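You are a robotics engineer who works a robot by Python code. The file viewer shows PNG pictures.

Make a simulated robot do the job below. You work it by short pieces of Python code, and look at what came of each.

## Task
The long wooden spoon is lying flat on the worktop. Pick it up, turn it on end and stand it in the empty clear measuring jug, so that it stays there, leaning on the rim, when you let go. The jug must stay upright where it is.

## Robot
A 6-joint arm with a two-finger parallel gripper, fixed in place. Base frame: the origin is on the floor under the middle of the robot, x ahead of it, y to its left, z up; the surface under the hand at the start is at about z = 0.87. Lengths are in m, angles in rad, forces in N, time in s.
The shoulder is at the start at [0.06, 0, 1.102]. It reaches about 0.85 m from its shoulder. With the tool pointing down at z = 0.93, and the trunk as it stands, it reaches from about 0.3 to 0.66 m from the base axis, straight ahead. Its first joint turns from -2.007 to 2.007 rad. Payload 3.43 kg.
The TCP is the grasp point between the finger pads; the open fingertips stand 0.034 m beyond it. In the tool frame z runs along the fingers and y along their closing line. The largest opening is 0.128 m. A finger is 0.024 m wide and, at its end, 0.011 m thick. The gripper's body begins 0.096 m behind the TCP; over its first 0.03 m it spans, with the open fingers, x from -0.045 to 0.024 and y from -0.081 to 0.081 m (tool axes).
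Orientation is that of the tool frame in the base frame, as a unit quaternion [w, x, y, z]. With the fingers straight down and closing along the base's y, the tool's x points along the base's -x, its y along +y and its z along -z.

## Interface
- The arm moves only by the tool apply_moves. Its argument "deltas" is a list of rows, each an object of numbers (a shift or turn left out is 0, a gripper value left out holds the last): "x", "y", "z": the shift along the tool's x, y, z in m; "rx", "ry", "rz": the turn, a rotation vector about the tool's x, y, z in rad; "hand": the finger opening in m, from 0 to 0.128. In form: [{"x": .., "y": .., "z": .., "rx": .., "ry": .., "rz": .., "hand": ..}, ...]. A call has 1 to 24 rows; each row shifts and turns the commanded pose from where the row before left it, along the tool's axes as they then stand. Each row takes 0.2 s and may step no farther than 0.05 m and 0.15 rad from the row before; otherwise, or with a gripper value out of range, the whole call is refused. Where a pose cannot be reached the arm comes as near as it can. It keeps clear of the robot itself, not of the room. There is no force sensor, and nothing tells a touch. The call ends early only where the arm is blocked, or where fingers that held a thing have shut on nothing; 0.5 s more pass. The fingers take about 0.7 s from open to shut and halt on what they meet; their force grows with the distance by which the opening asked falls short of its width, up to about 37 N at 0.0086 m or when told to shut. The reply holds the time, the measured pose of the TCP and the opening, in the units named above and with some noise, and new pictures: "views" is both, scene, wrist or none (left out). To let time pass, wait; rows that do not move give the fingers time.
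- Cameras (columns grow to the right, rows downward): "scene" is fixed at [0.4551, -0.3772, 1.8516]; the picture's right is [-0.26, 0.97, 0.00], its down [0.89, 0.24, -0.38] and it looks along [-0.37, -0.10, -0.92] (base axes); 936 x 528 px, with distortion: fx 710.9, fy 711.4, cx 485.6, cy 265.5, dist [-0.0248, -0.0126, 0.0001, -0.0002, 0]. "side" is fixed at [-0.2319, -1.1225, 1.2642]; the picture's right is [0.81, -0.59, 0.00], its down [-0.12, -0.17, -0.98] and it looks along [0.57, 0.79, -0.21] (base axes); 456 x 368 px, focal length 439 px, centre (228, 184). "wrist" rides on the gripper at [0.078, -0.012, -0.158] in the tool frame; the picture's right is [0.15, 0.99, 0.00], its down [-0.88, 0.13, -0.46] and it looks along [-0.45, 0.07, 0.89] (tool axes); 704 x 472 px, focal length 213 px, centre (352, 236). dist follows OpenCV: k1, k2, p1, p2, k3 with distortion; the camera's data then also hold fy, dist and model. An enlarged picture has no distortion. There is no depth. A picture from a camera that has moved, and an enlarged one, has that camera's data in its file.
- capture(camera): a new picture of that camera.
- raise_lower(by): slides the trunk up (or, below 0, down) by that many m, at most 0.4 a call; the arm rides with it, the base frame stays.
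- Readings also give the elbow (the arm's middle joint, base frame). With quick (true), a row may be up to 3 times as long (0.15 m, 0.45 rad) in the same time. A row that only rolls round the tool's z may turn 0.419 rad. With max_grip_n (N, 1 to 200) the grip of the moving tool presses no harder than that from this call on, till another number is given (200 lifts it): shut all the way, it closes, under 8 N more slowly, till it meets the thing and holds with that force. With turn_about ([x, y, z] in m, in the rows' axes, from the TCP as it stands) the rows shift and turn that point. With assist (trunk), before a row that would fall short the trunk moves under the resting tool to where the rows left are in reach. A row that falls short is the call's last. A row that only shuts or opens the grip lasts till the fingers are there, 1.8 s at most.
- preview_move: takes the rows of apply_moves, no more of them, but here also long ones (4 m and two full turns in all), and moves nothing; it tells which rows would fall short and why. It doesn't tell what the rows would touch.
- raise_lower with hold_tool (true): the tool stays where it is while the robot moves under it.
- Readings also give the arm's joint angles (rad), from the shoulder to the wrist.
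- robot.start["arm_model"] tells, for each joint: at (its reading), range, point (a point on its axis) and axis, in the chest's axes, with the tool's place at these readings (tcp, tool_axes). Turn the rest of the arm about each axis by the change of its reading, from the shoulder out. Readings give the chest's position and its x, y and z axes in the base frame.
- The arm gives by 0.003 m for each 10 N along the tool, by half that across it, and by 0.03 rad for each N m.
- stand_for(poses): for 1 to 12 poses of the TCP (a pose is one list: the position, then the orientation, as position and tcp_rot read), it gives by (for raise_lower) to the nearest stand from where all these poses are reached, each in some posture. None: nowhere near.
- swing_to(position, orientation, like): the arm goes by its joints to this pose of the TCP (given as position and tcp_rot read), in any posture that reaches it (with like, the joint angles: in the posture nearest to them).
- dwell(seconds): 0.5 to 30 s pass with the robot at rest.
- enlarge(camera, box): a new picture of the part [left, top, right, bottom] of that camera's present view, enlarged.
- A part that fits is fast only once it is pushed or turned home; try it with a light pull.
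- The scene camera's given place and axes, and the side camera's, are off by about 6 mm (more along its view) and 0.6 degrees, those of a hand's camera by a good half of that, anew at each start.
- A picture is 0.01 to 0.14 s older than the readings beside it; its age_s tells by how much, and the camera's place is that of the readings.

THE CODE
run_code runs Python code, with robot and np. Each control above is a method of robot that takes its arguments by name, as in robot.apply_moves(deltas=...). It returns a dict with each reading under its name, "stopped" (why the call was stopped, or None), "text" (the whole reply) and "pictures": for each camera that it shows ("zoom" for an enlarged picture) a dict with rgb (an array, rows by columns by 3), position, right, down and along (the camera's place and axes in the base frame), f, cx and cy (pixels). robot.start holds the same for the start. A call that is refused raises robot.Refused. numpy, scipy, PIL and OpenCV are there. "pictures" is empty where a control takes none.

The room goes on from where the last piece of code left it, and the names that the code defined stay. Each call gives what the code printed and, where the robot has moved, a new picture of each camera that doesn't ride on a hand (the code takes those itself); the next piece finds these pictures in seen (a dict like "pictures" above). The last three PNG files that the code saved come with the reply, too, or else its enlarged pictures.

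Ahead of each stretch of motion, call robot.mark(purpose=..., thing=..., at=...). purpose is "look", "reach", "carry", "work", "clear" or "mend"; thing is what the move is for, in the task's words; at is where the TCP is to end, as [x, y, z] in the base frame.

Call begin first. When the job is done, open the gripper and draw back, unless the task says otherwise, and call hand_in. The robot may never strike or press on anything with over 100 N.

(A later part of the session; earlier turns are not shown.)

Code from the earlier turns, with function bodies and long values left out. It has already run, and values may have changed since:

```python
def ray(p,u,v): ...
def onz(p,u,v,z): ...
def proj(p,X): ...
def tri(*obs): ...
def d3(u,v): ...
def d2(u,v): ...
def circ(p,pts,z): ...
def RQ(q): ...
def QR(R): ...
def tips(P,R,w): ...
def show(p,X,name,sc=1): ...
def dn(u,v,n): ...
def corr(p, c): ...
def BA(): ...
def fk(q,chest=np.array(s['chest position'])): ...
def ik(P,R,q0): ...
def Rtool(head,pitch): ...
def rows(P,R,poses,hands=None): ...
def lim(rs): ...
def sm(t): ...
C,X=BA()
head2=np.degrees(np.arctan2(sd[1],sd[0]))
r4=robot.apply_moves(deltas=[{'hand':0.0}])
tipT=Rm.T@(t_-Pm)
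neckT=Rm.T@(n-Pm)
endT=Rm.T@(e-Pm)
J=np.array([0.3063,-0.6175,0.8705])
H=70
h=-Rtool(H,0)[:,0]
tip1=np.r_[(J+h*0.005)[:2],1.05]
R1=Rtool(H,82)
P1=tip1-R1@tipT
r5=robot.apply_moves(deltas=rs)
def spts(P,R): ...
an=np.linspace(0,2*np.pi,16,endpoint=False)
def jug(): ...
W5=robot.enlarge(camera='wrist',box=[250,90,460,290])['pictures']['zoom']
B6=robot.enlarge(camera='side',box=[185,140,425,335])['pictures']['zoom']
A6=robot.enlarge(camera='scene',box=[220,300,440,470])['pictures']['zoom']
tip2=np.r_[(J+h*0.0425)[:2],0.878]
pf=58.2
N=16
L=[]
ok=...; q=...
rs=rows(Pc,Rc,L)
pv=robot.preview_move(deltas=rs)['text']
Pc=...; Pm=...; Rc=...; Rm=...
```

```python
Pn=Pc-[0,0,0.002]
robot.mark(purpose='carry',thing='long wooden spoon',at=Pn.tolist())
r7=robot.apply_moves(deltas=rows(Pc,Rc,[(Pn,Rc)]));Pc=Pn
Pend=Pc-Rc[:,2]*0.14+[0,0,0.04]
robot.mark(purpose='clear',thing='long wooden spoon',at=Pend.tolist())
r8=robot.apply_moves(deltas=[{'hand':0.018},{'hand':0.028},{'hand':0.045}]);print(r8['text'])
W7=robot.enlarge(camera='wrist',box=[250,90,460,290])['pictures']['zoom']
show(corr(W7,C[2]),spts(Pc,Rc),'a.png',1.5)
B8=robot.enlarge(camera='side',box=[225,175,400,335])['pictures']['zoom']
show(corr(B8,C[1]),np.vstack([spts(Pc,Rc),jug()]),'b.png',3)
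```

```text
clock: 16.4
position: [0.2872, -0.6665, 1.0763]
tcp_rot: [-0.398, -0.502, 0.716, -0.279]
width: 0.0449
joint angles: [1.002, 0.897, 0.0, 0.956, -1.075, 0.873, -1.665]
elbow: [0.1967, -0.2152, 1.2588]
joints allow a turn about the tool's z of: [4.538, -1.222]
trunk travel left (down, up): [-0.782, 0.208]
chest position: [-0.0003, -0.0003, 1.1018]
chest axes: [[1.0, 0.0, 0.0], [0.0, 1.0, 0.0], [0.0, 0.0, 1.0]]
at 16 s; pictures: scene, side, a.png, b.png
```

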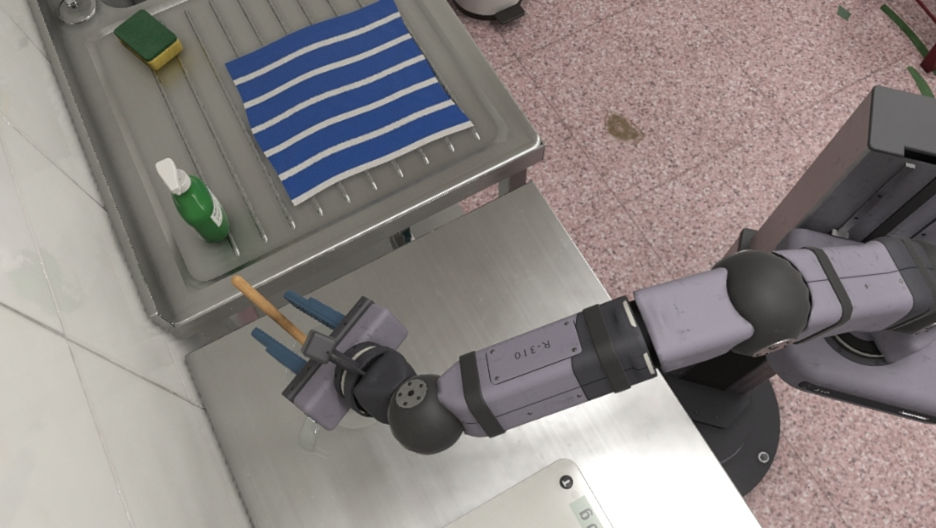

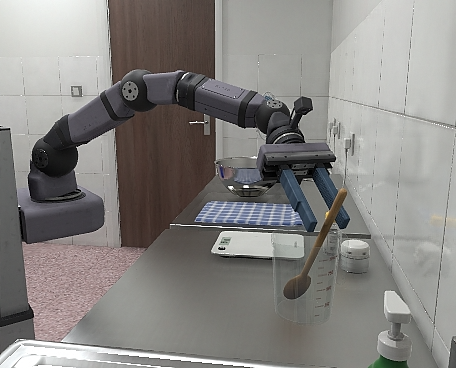

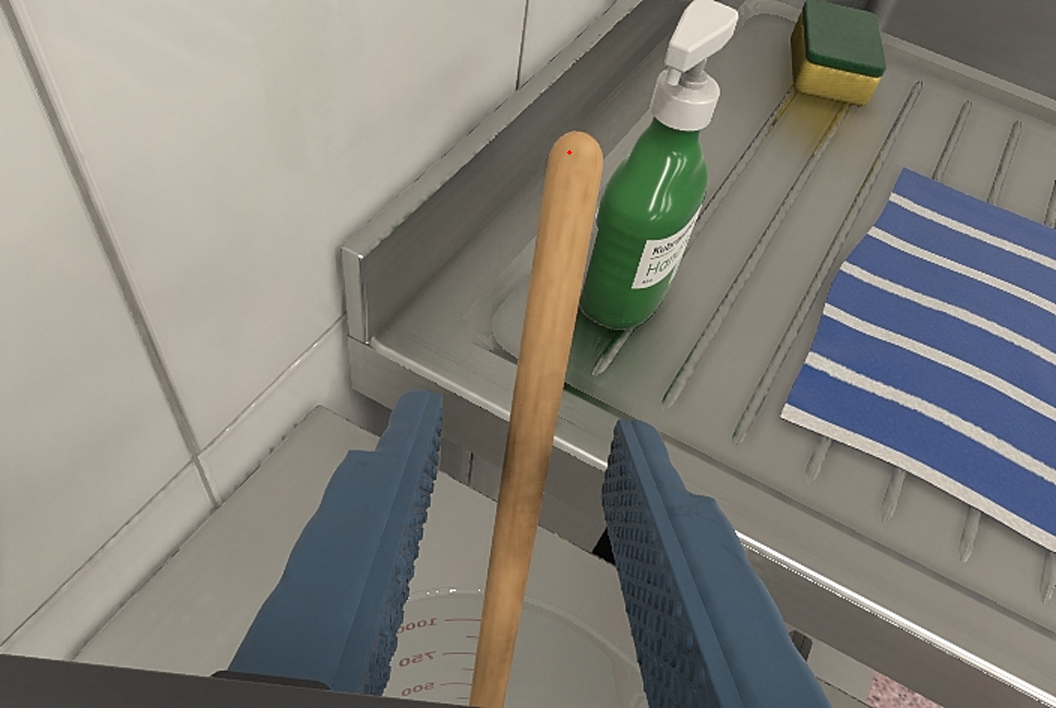

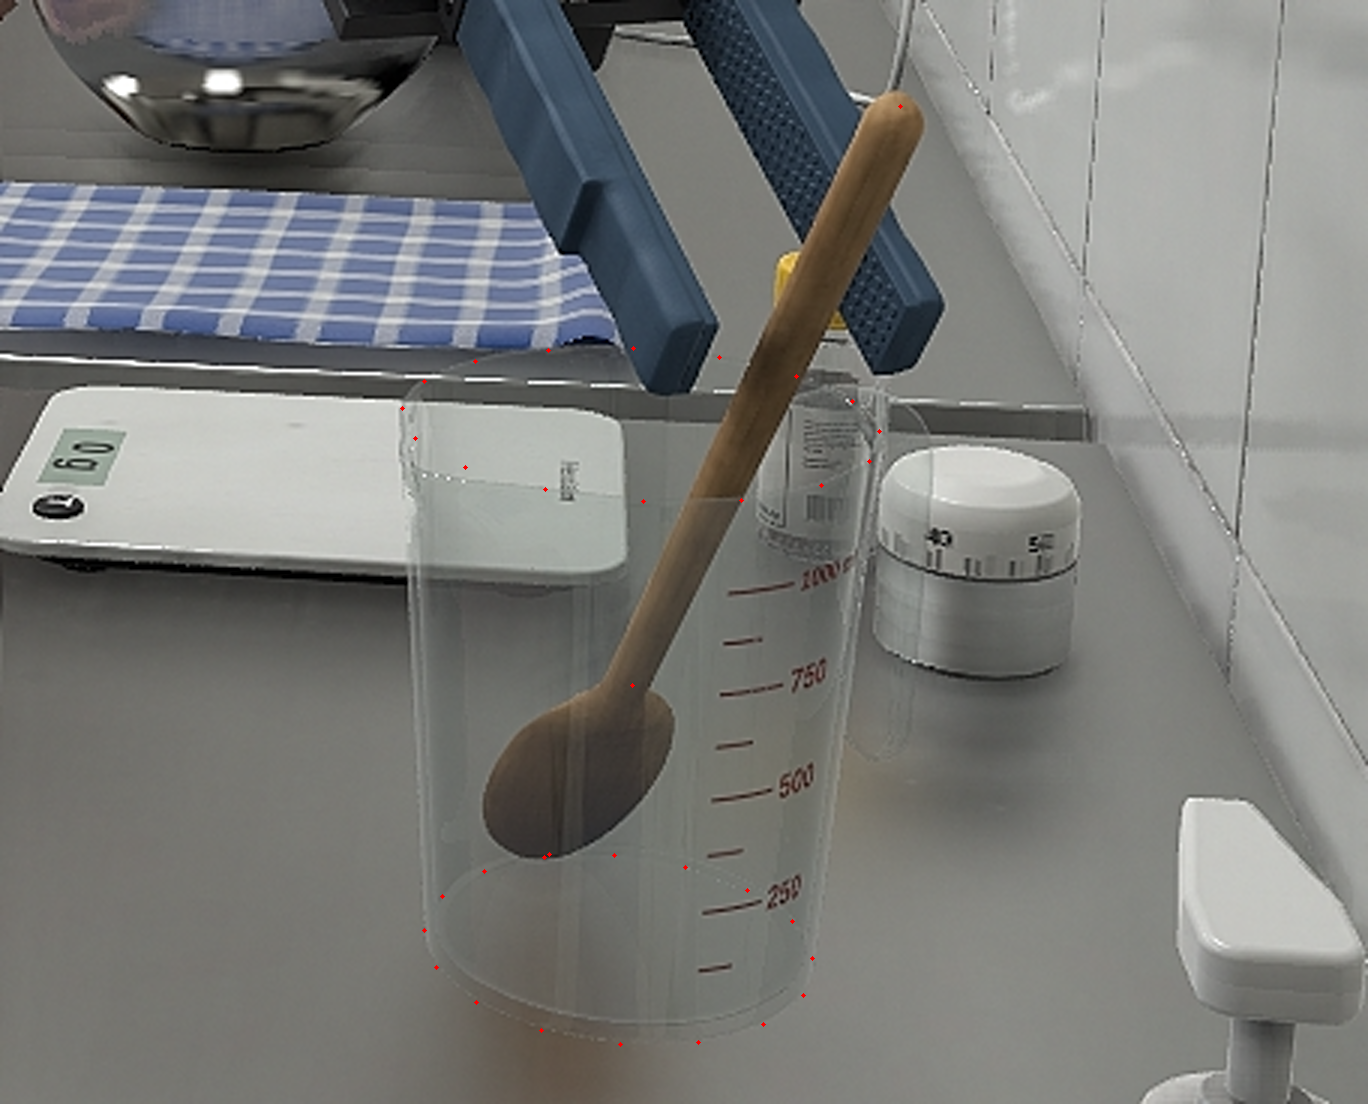

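```python
N=7;L=[];Hs=[]
for i in range(1,N+1):
    a=sm(i/N);L.append((Pc-Rc[:,2]*0.14*a+np.array([0,0,0.04])*a*a,Rc));Hs.append(min(0.128,0.045+0.016*i))
rs=rows(Pc,Rc,L,Hs);pv=robot.preview_move(deltas=rs)['text'];print(lim(rs),pv)
if 'every row is in reach' in pv:
    robot.mark(purpose='clear',thing='long wooden spoon',at=L[-1][0].tolist())
    r9=robot.apply_moves(deltas=rs);print(r9['text'])
    B9=robot.enlarge(camera='side',box=[225,175,400,335])['pictures']['zoom']
    show(corr(B9,C[1]),np.vstack([spts(Pc,Rc),jug()]),'a.png',3)
    A9=robot.enlarge(camera='scene',box=[210,260,440,470])['pictures']['zoom']
    show(corr(A9,C[0]),np.vstack([spts(Pc,Rc),jug()]),'b.png',1.5)
```

```text
(np.float64(0.03503714001337062), np.float64(0.0)) every row is in reach
clock: 18.4
position: [0.3267, -0.554, 1.1871]
tcp_rot: [-0.399, -0.502, 0.715, -0.28]
width: 0.1275
joint angles: [0.806, 0.552, 0.0, 1.187, -1.033, 1.093, -1.67]
elbow: [0.188, -0.1359, 1.3355]
joints allow a turn about the tool's z of: [4.538, -1.222]
trunk travel left (down, up): [-0.782, 0.208]
chest position: [-0.0004, -0.0003, 1.1018]
chest axes: [[1.0, 0.0, 0.0], [0.0, 1.0, 0.0], [0.0, 0.0, 1.0]]
at 18 s; pictures: scene, side, a.png, b.png
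```

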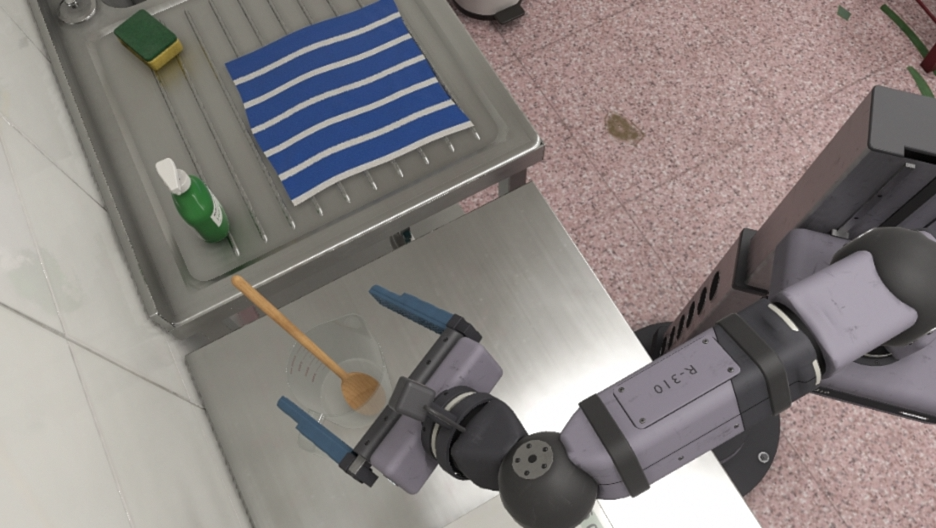

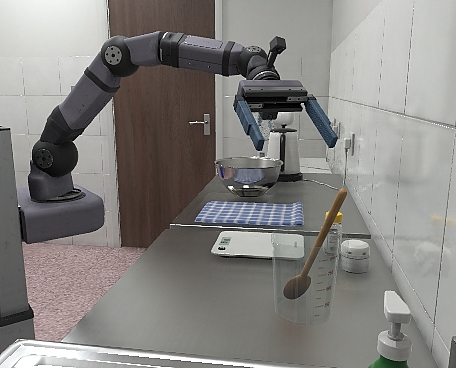

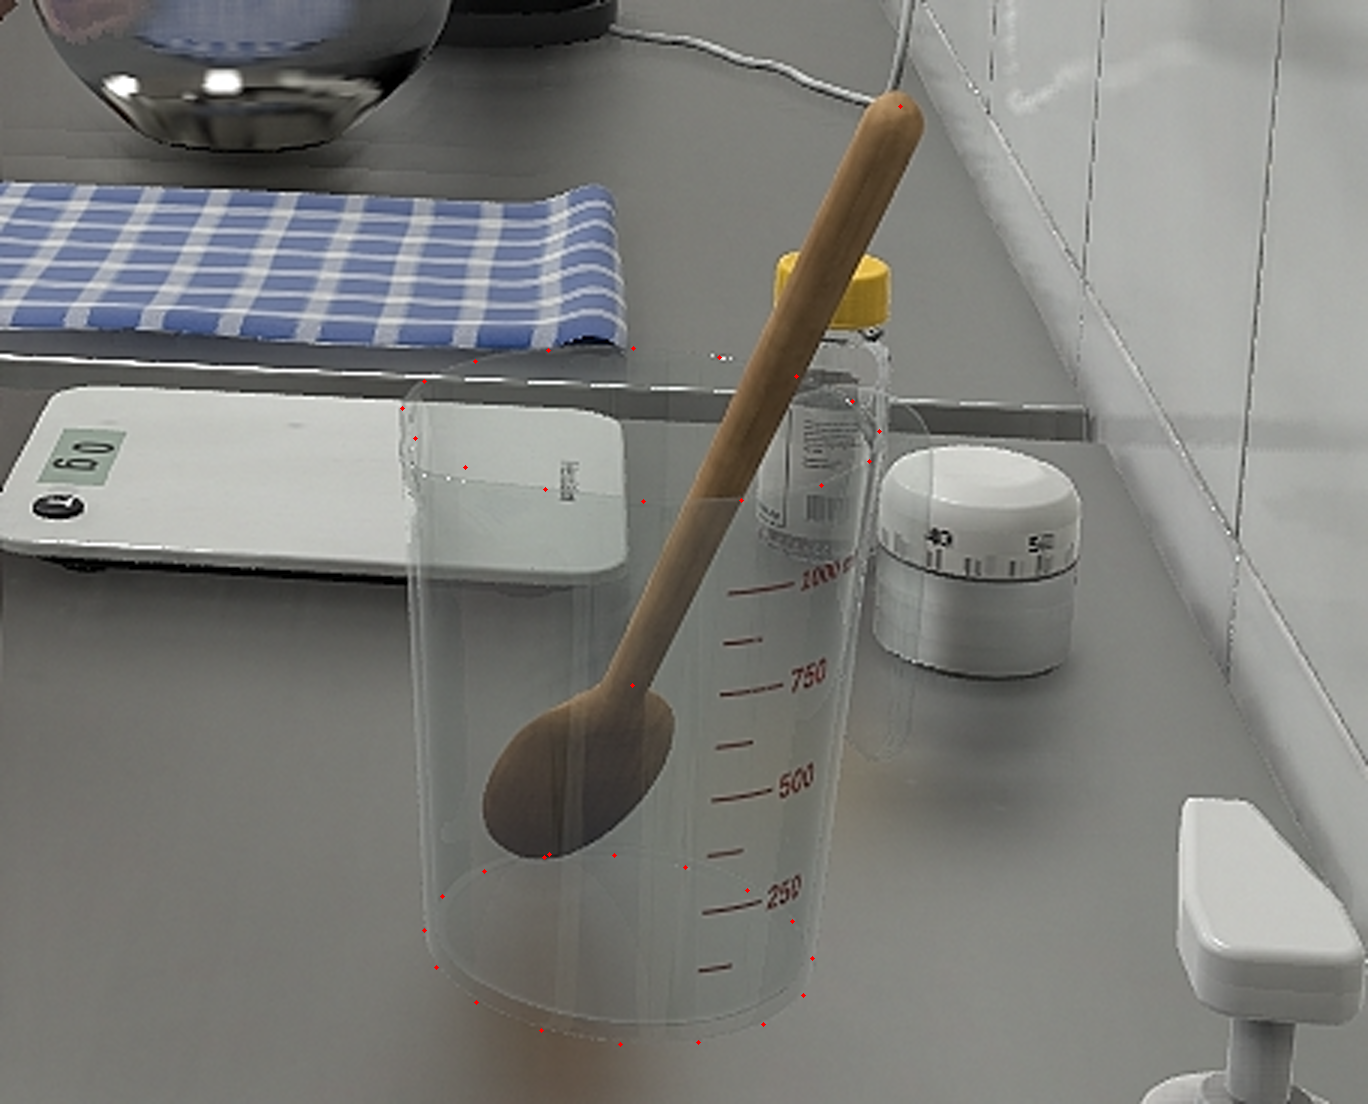

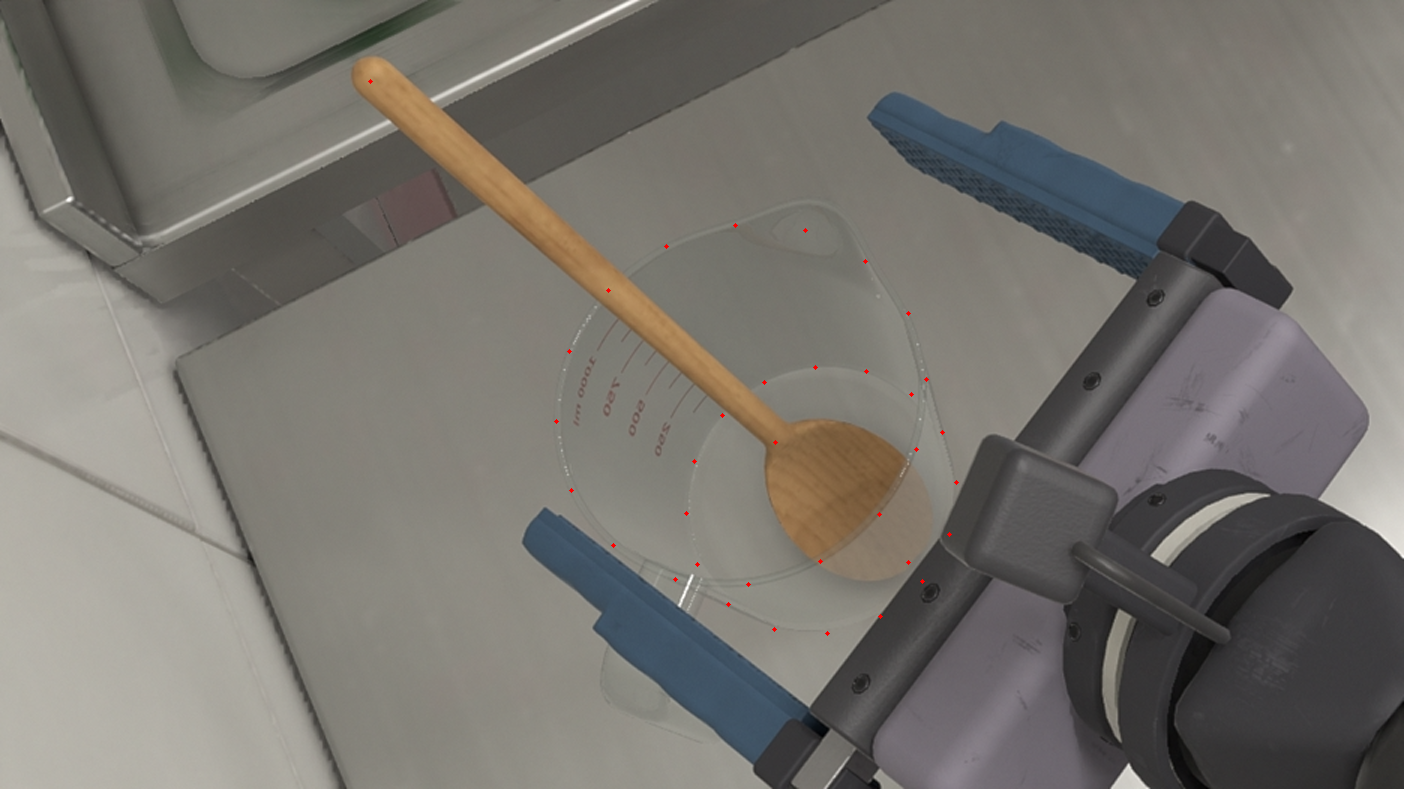

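Request:
hand_in()

```text
Handed in.
```

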